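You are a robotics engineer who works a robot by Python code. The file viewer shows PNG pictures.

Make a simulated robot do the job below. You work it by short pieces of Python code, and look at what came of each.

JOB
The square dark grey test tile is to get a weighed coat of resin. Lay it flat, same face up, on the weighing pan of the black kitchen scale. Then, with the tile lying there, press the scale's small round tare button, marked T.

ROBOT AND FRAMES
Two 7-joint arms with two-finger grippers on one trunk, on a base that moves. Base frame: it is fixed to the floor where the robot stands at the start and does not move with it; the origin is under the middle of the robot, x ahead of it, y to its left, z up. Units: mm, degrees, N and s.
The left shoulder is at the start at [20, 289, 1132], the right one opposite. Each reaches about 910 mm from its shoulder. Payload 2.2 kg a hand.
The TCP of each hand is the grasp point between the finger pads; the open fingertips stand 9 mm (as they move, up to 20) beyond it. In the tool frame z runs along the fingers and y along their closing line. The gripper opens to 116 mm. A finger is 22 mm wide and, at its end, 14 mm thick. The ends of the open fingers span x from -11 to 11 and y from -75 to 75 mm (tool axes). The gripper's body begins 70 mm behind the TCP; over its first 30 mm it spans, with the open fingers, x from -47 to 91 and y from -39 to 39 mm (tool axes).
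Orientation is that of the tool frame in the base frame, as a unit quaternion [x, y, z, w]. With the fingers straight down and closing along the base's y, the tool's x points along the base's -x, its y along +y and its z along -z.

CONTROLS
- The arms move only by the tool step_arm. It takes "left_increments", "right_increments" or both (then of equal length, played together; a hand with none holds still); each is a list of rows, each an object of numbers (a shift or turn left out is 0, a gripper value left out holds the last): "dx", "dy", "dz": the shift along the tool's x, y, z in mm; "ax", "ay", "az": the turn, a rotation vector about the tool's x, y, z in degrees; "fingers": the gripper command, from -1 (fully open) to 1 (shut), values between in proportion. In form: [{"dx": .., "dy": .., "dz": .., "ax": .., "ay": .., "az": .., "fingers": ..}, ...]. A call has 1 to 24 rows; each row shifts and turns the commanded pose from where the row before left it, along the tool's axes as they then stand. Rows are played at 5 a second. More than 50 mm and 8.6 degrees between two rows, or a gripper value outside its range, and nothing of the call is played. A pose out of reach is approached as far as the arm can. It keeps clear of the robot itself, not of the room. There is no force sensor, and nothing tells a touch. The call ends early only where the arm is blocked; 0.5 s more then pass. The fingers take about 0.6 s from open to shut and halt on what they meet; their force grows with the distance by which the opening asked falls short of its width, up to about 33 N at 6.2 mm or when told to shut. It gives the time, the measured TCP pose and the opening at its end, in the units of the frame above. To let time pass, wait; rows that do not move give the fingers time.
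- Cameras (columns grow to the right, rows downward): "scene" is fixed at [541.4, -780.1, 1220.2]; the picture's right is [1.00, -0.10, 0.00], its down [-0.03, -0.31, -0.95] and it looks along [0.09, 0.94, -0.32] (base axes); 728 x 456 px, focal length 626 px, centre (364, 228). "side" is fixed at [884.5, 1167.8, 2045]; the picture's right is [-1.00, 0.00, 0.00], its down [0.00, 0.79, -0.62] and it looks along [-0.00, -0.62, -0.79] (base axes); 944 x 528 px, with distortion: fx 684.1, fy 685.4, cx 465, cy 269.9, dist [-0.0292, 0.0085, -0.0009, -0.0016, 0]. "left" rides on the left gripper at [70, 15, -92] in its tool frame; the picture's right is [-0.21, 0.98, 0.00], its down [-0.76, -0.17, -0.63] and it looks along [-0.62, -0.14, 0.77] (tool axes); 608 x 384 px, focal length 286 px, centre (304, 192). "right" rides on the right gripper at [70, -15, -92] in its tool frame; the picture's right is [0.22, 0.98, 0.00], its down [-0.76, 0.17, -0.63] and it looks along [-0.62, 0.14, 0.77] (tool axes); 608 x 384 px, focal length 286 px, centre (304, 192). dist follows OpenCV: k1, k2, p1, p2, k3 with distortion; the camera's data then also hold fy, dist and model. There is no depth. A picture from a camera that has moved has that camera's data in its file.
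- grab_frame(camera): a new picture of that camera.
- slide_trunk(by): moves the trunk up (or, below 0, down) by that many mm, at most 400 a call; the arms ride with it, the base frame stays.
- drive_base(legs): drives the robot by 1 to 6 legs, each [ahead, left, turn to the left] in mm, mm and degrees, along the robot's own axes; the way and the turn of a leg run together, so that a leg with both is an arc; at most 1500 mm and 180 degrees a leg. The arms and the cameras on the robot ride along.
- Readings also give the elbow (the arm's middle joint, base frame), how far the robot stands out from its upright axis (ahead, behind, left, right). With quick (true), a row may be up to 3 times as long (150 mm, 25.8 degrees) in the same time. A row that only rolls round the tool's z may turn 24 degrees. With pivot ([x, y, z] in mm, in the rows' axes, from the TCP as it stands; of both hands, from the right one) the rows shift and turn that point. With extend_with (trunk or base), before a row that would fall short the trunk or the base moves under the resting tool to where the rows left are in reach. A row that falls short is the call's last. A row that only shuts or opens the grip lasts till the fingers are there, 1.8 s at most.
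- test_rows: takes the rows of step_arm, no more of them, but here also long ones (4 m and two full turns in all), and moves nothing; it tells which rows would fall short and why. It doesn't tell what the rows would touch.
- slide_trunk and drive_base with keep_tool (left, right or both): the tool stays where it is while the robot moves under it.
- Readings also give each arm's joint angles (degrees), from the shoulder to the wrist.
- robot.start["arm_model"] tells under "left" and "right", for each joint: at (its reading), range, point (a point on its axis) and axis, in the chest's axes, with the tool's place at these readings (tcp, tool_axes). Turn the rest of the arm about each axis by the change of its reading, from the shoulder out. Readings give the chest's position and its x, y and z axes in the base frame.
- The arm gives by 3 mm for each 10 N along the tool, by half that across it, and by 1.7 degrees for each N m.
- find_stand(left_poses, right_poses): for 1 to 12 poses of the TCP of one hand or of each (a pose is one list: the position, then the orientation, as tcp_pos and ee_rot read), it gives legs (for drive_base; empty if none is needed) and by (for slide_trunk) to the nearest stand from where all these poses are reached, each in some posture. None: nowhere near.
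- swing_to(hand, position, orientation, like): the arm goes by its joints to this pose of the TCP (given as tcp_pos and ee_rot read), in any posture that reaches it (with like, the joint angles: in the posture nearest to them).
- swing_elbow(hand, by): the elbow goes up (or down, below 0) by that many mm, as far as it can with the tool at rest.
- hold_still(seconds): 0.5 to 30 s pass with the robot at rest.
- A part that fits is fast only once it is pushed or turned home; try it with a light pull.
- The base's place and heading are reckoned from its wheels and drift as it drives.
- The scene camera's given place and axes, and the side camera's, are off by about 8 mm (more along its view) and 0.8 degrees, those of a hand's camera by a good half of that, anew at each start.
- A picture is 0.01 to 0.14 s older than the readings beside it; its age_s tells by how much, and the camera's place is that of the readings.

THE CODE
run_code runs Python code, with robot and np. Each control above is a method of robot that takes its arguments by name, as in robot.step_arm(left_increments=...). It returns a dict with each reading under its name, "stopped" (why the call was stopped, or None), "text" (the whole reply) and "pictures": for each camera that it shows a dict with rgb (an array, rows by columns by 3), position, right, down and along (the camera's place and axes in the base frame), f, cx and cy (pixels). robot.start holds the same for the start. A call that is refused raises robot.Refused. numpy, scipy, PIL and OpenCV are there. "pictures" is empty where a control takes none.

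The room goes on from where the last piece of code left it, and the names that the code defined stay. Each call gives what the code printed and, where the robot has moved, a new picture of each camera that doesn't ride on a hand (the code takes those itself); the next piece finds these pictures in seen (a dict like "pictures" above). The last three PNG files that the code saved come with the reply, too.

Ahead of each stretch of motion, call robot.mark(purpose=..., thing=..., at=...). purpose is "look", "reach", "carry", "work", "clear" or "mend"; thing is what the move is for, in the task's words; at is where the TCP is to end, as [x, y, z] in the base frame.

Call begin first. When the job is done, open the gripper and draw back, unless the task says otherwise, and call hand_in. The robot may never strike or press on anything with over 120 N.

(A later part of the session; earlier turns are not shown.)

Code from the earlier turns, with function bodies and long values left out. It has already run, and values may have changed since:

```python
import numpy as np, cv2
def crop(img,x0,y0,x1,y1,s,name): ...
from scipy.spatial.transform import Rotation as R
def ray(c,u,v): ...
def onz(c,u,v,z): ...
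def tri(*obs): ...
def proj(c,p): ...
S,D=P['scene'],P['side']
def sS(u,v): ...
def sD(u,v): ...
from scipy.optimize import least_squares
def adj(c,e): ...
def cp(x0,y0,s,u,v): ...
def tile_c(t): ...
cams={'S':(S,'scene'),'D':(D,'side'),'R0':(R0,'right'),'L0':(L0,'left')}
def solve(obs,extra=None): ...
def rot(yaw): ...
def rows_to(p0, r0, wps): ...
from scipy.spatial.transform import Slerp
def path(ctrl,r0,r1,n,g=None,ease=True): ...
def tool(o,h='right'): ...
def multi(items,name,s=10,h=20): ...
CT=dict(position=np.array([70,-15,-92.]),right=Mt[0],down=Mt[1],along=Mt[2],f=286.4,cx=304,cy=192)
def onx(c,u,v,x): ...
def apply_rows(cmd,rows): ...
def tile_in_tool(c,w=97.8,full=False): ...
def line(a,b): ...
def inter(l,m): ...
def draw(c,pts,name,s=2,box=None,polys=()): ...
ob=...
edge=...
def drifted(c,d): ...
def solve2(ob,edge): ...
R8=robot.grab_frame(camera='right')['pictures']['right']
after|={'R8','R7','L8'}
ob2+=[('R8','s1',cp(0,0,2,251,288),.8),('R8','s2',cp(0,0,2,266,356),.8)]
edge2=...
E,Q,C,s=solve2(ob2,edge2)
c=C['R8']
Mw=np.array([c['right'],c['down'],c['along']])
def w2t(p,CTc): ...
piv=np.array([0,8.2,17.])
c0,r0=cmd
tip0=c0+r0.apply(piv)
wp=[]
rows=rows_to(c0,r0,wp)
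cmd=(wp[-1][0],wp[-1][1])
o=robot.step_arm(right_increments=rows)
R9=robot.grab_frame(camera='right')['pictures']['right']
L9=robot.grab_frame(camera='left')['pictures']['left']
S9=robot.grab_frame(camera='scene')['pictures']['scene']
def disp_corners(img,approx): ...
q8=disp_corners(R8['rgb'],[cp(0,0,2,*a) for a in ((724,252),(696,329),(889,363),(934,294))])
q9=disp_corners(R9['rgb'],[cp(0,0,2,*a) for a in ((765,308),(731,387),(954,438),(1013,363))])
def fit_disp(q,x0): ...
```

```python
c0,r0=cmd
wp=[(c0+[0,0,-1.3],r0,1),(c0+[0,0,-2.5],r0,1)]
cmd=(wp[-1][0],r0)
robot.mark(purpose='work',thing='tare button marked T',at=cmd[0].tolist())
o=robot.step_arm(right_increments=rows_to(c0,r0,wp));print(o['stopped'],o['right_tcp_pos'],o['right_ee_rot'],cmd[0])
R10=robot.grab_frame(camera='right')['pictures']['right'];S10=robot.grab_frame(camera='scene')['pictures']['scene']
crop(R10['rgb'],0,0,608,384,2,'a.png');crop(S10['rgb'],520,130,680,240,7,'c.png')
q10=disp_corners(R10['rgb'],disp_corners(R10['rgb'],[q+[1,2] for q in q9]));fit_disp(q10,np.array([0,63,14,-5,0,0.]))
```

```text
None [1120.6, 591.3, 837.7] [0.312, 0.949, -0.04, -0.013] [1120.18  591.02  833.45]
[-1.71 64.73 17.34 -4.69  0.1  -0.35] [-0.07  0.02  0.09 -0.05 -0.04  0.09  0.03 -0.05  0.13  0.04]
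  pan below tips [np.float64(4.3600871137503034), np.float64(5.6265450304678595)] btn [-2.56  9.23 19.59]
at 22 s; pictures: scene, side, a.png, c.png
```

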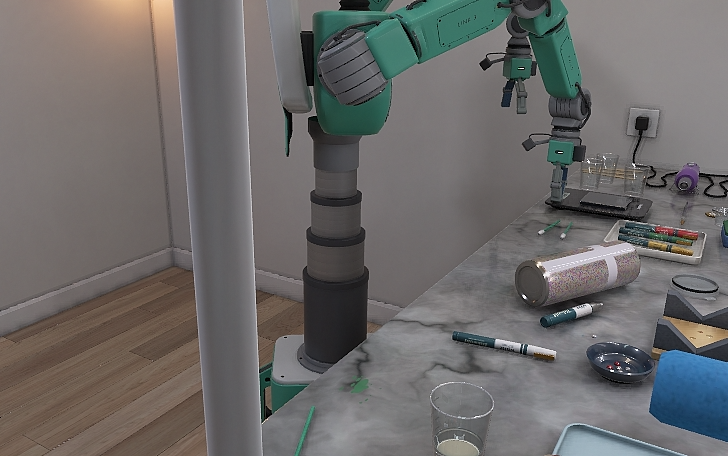

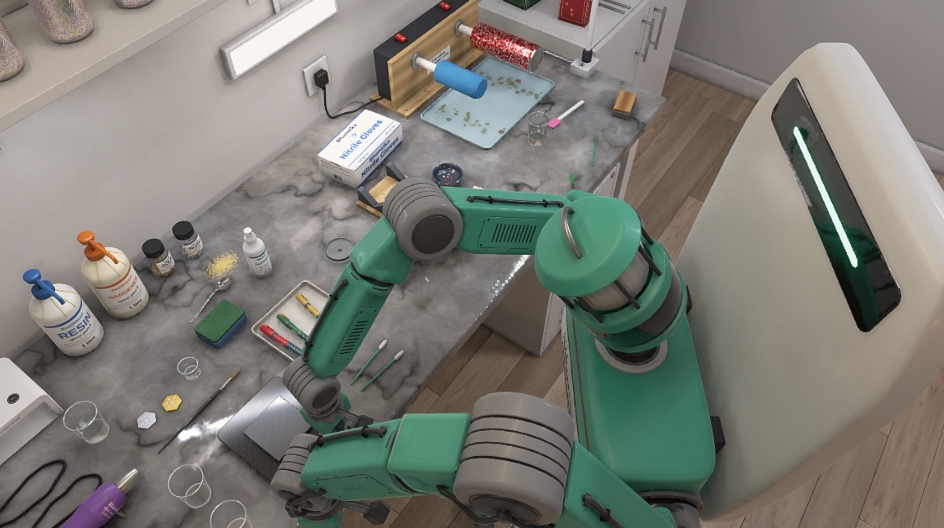

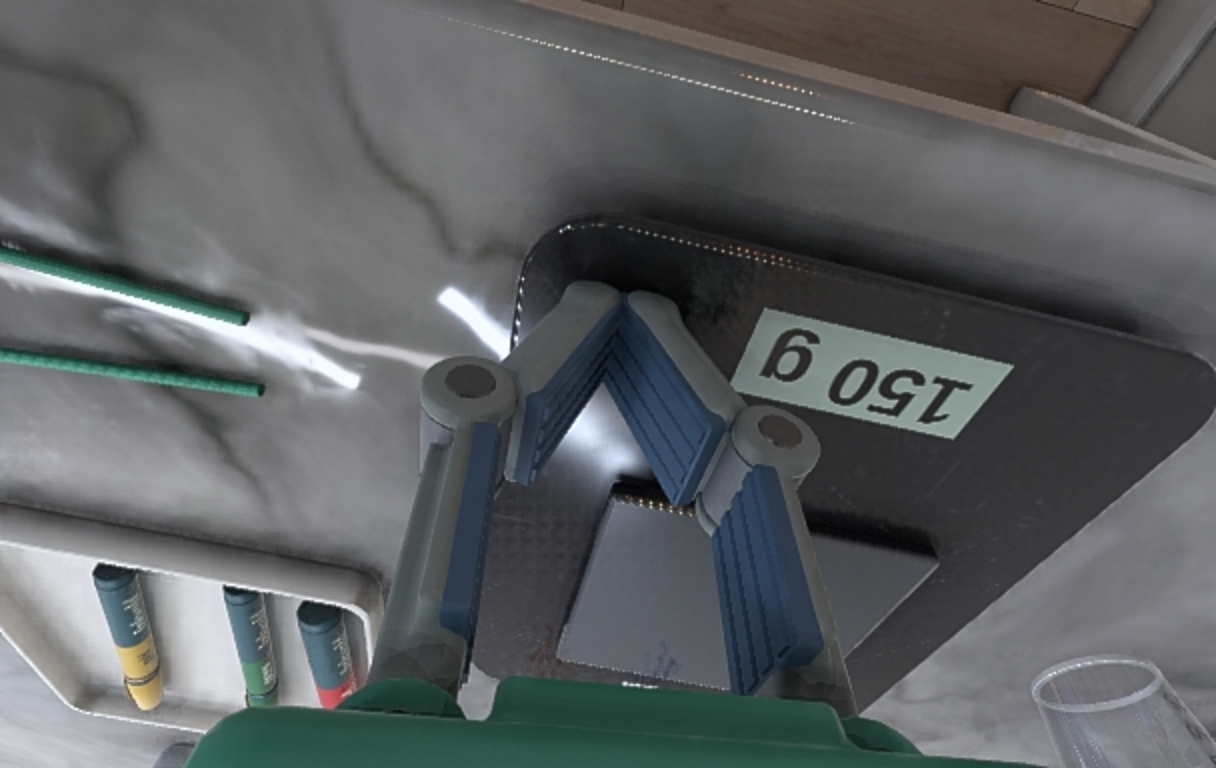

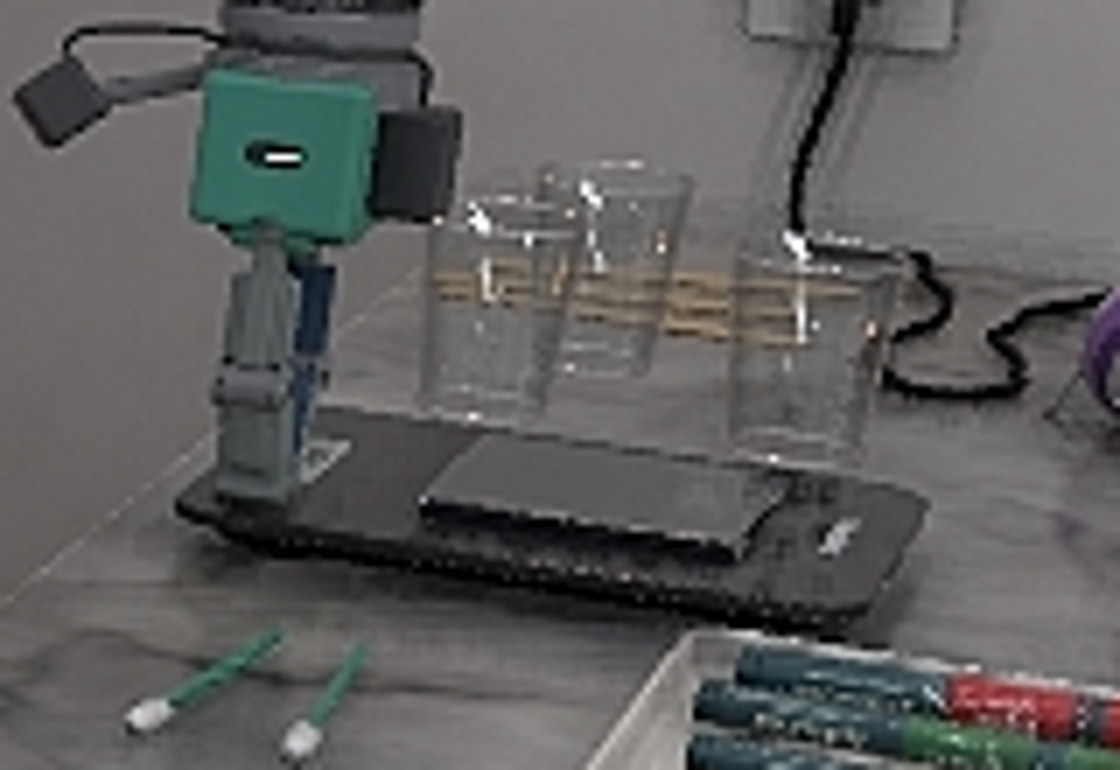

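```python
c0,r0=cmd;rg=rot(-36.4)
SL=Slerp([0,1],R.concatenate([r0,rg]))
wp=[(c0+d,SL(a),1) for d,a in [([0,0,5],0),([0,0,14],.2),([0,0,24],.6),([0,0,30],1)]]
cmd=(wp[-1][0],rg)
robot.mark(purpose='clear',thing='tare button marked T',at=cmd[0].tolist())
o=robot.step_arm(right_increments=rows_to(c0,r0,wp));print(o['stopped'],o['right_tcp_pos'],o['right_ee_rot'],cmd[0])
R11=robot.grab_frame(camera='right')['pictures']['right'];L11=robot.grab_frame(camera='left')['pictures']['left']
crop(R11['rgb'],0,0,608,384,2,'a.png');crop(L11['rgb'],20,100,280,300,4,'b.png')
```

```text
None [1121.1, 592.5, 862.9] [0.312, 0.95, -0.001, 0.001] [1120.18  591.02  863.45]
at 23 s; pictures: scene, side, a.png, b.png
```

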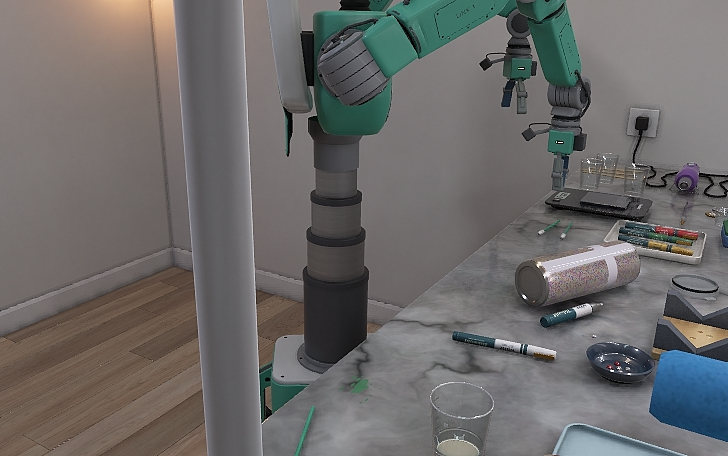

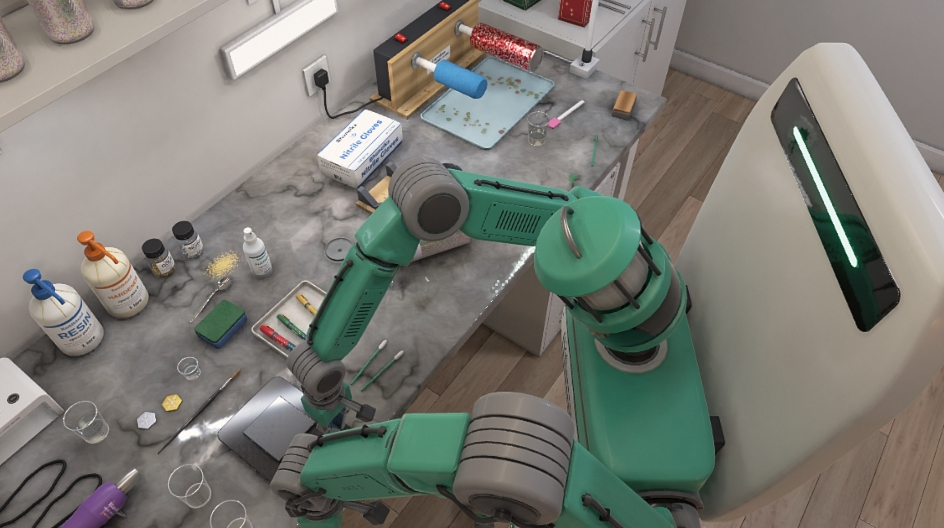

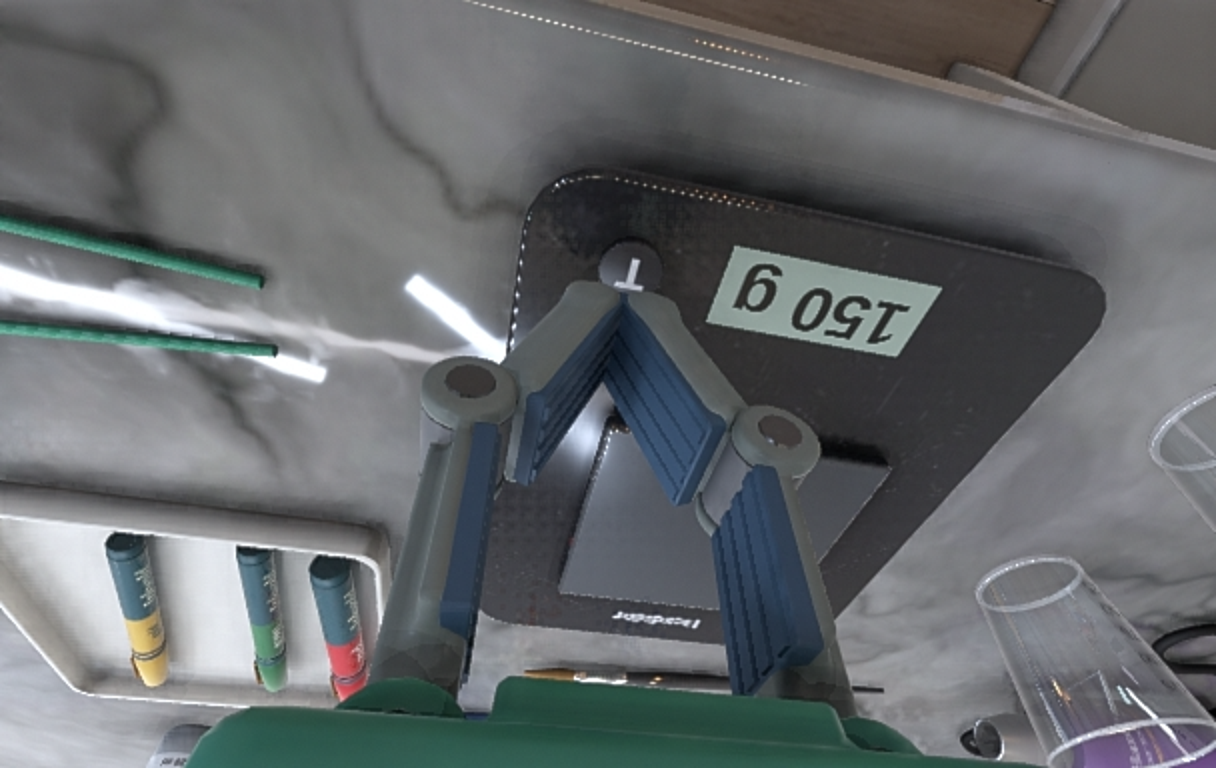

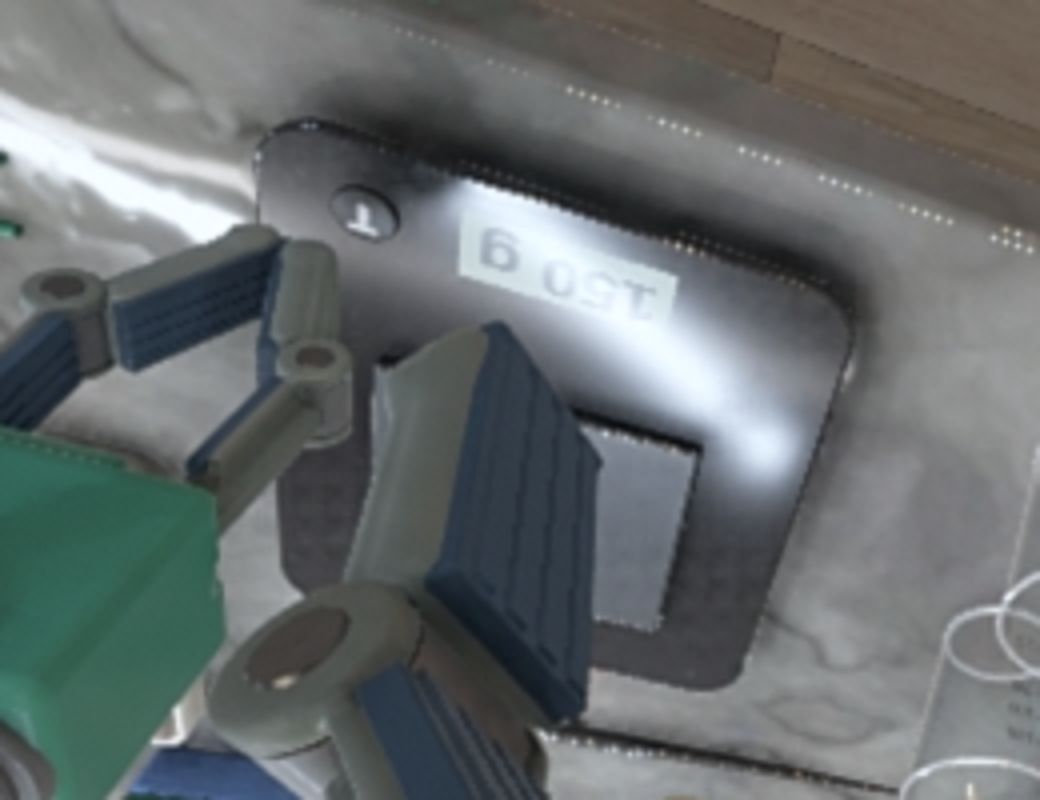

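```python
o=robot.hold_still(seconds=1.5);print(o['right_tcp_pos'],o['clock'])
R12=robot.grab_frame(camera='right')['pictures']['right']
crop(R12['rgb'],240,70,560,260,4,'a.png')
multi([(R12['rgb'],315,135),(L11['rgb'],111,153),(S['rgb'],556,199),(R10['rgb'],322,150),(L9['rgb'],111,153),(S10['rgb'],556,199)],'b.png',s=10,h=20)
```

```text
[1121.1, 592.2, 863.4] 24.5
at 25 s; pictures: scene, side, a.png, b.png
```

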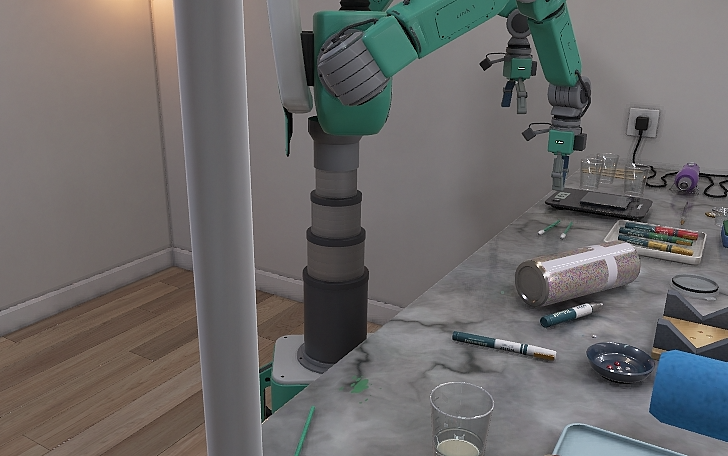

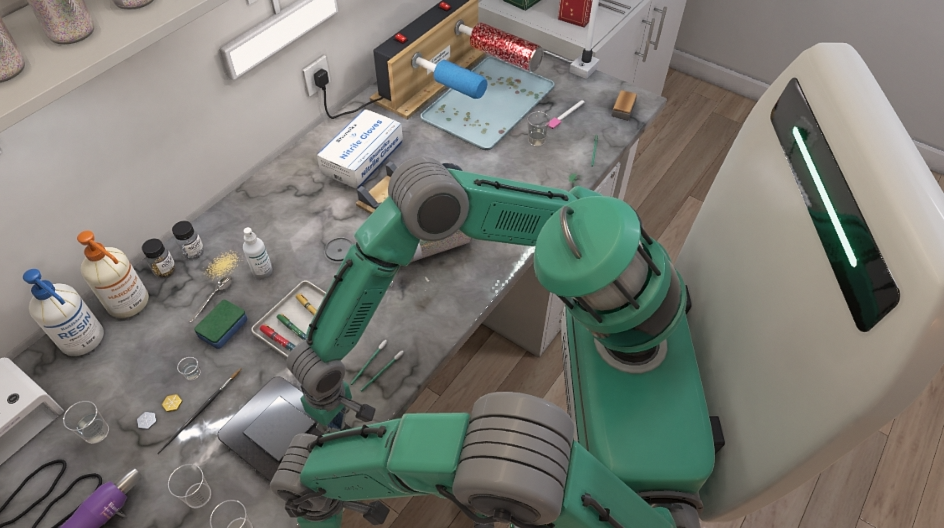

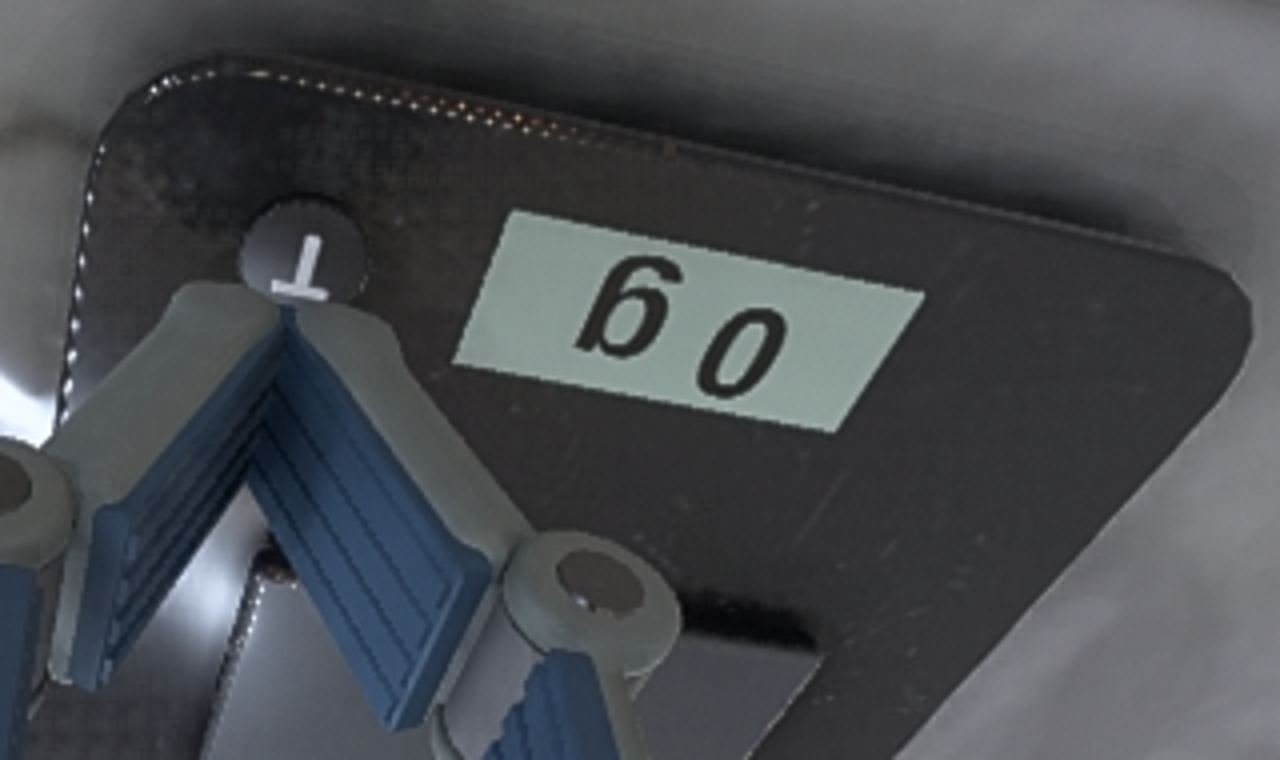

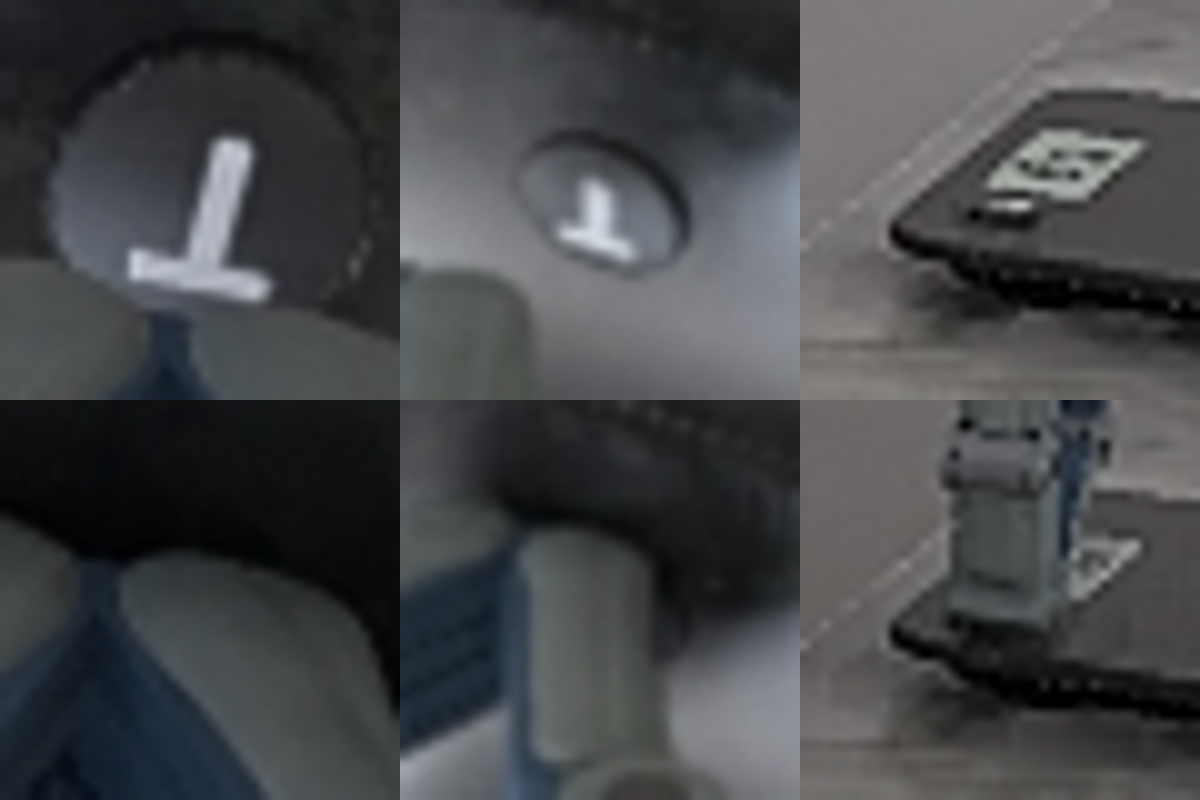

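```python
c0,r0=cmd;goal=np.array([1040,540,985.])
wp=path([c0,c0+[-10,-5,85],goal],r0,rot(-30),7,-1)
rows=rows_to(c0,r0,wp);t_=robot.test_rows(right_increments=rows)['text'];print(t_)
assert 'every row is in reach' in t_
robot.mark(purpose='clear',thing='black kitchen scale',at=goal.tolist())
o=robot.step_arm(right_increments=rows);print(o['text'])
R13=robot.grab_frame(camera='right')['pictures']['right'];L13=robot.grab_frame(camera='left')['pictures']['left'];S13=robot.grab_frame(camera='scene')['pictures']['scene']
crop(R13['rgb'],0,0,608,384,2,'a.png');crop(L13['rgb'],20,100,280,300,4,'b.png');crop(S13['rgb'],530,150,690,250,7,'c.png')
```

```text
every row is in reach
clock: 27.1
left_tcp_pos: [1076.0, 826.6, 1006.7]
left_ee_rot: [0.002, 1.0, 0.0, 0.0]
left_finger_gap: 114.4
left_joint angles: [151.0, -3.5, 13.7, 106.9, -5.2, -44.2, 17.5]
left_elbow: [826.0, 903.2, 1435.6]
right_tcp_pos: [1042.3, 541.9, 985.7]
right_ee_rot: [0.259, 0.966, 0.0, 0.0]
right_finger_gap: 114.5
right_joint angles: [146.1, -1.0, 30.5, 108.4, -23.4, -43.4, 73.6]
right_elbow: [845.7, 377.6, 1417.3]
right joints allow a turn about the tool's z of: [90.0, -280.0]
trunk travel left (down, up): [-276.0, 214.0]
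robot x, y, heading: [603.4, 643.0, -0.2]
stands out: [528.0, 310.0, 350.0, 354.0]
chest position: [605.5, 644.0, 1131.9]
chest axes: [[1.0, -0.0054, -0.0038], [0.0054, 1.0, -0.0003], [0.0038, 0.0002, 1.0]]
at 27 s; pictures: scene, side, a.png, b.png, c.png
```

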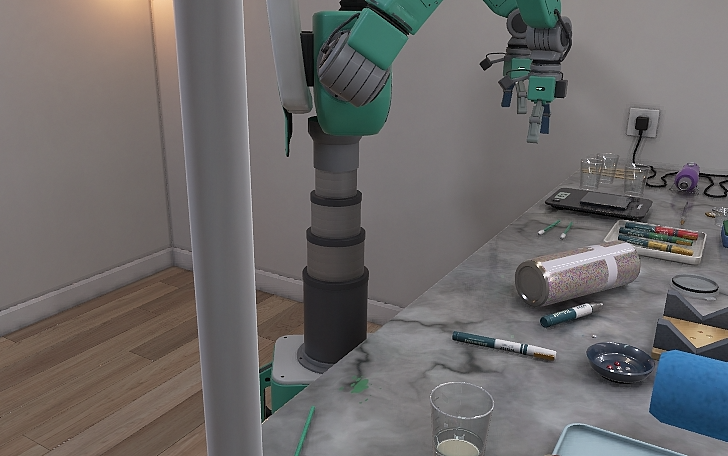

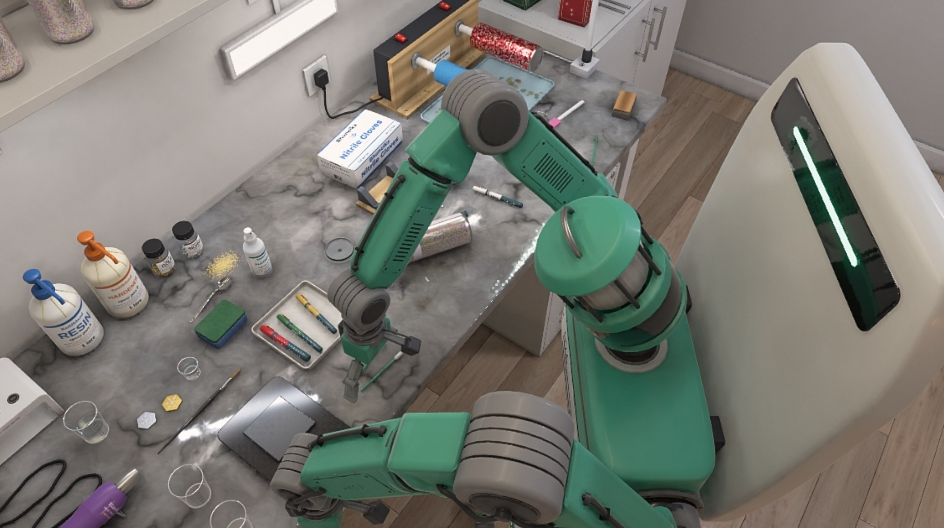

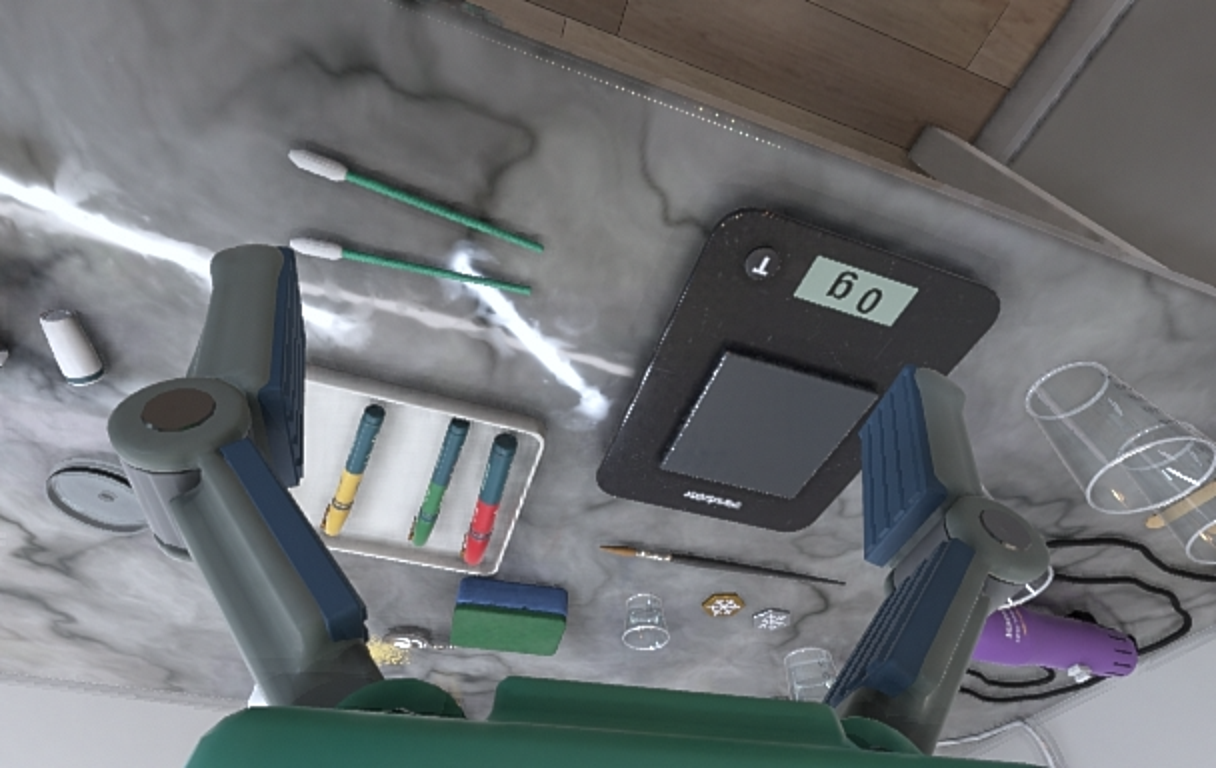

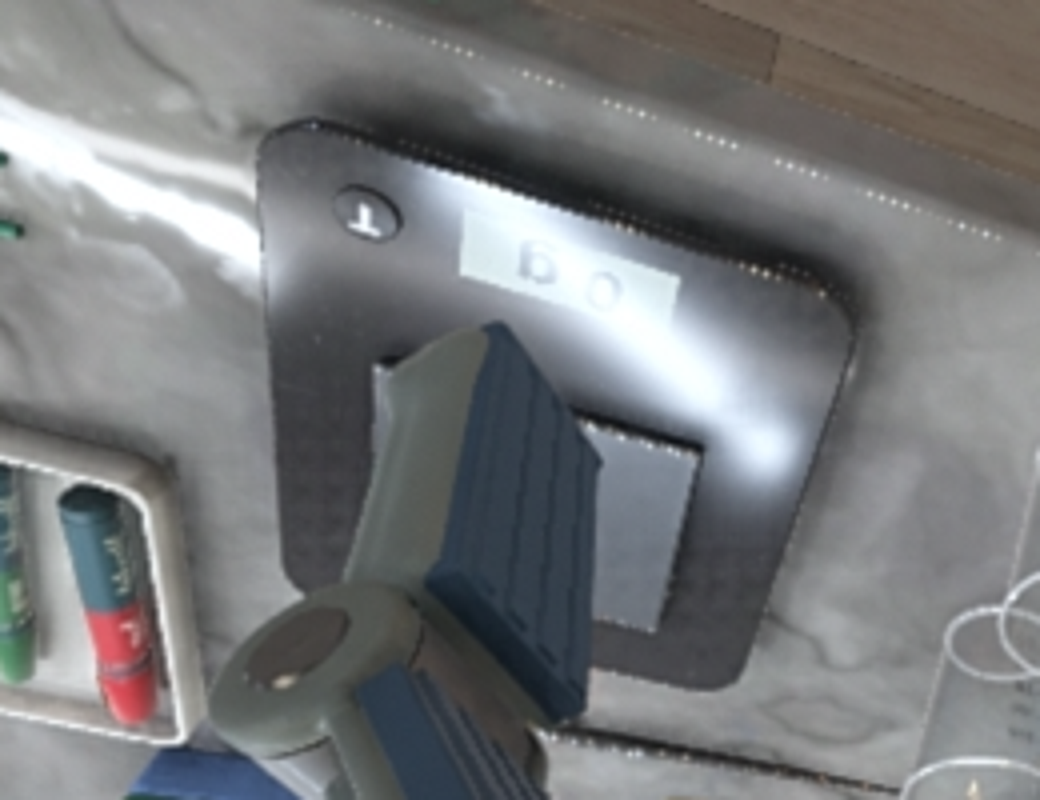

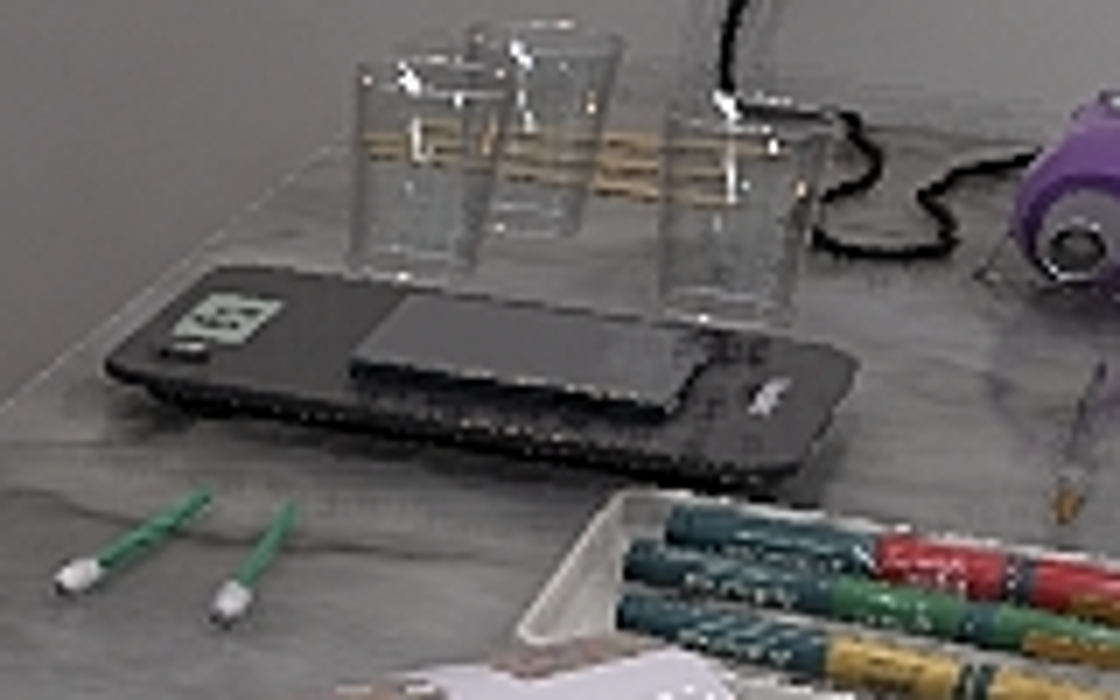

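Request:
hand_in()

```text
Handed in.
```

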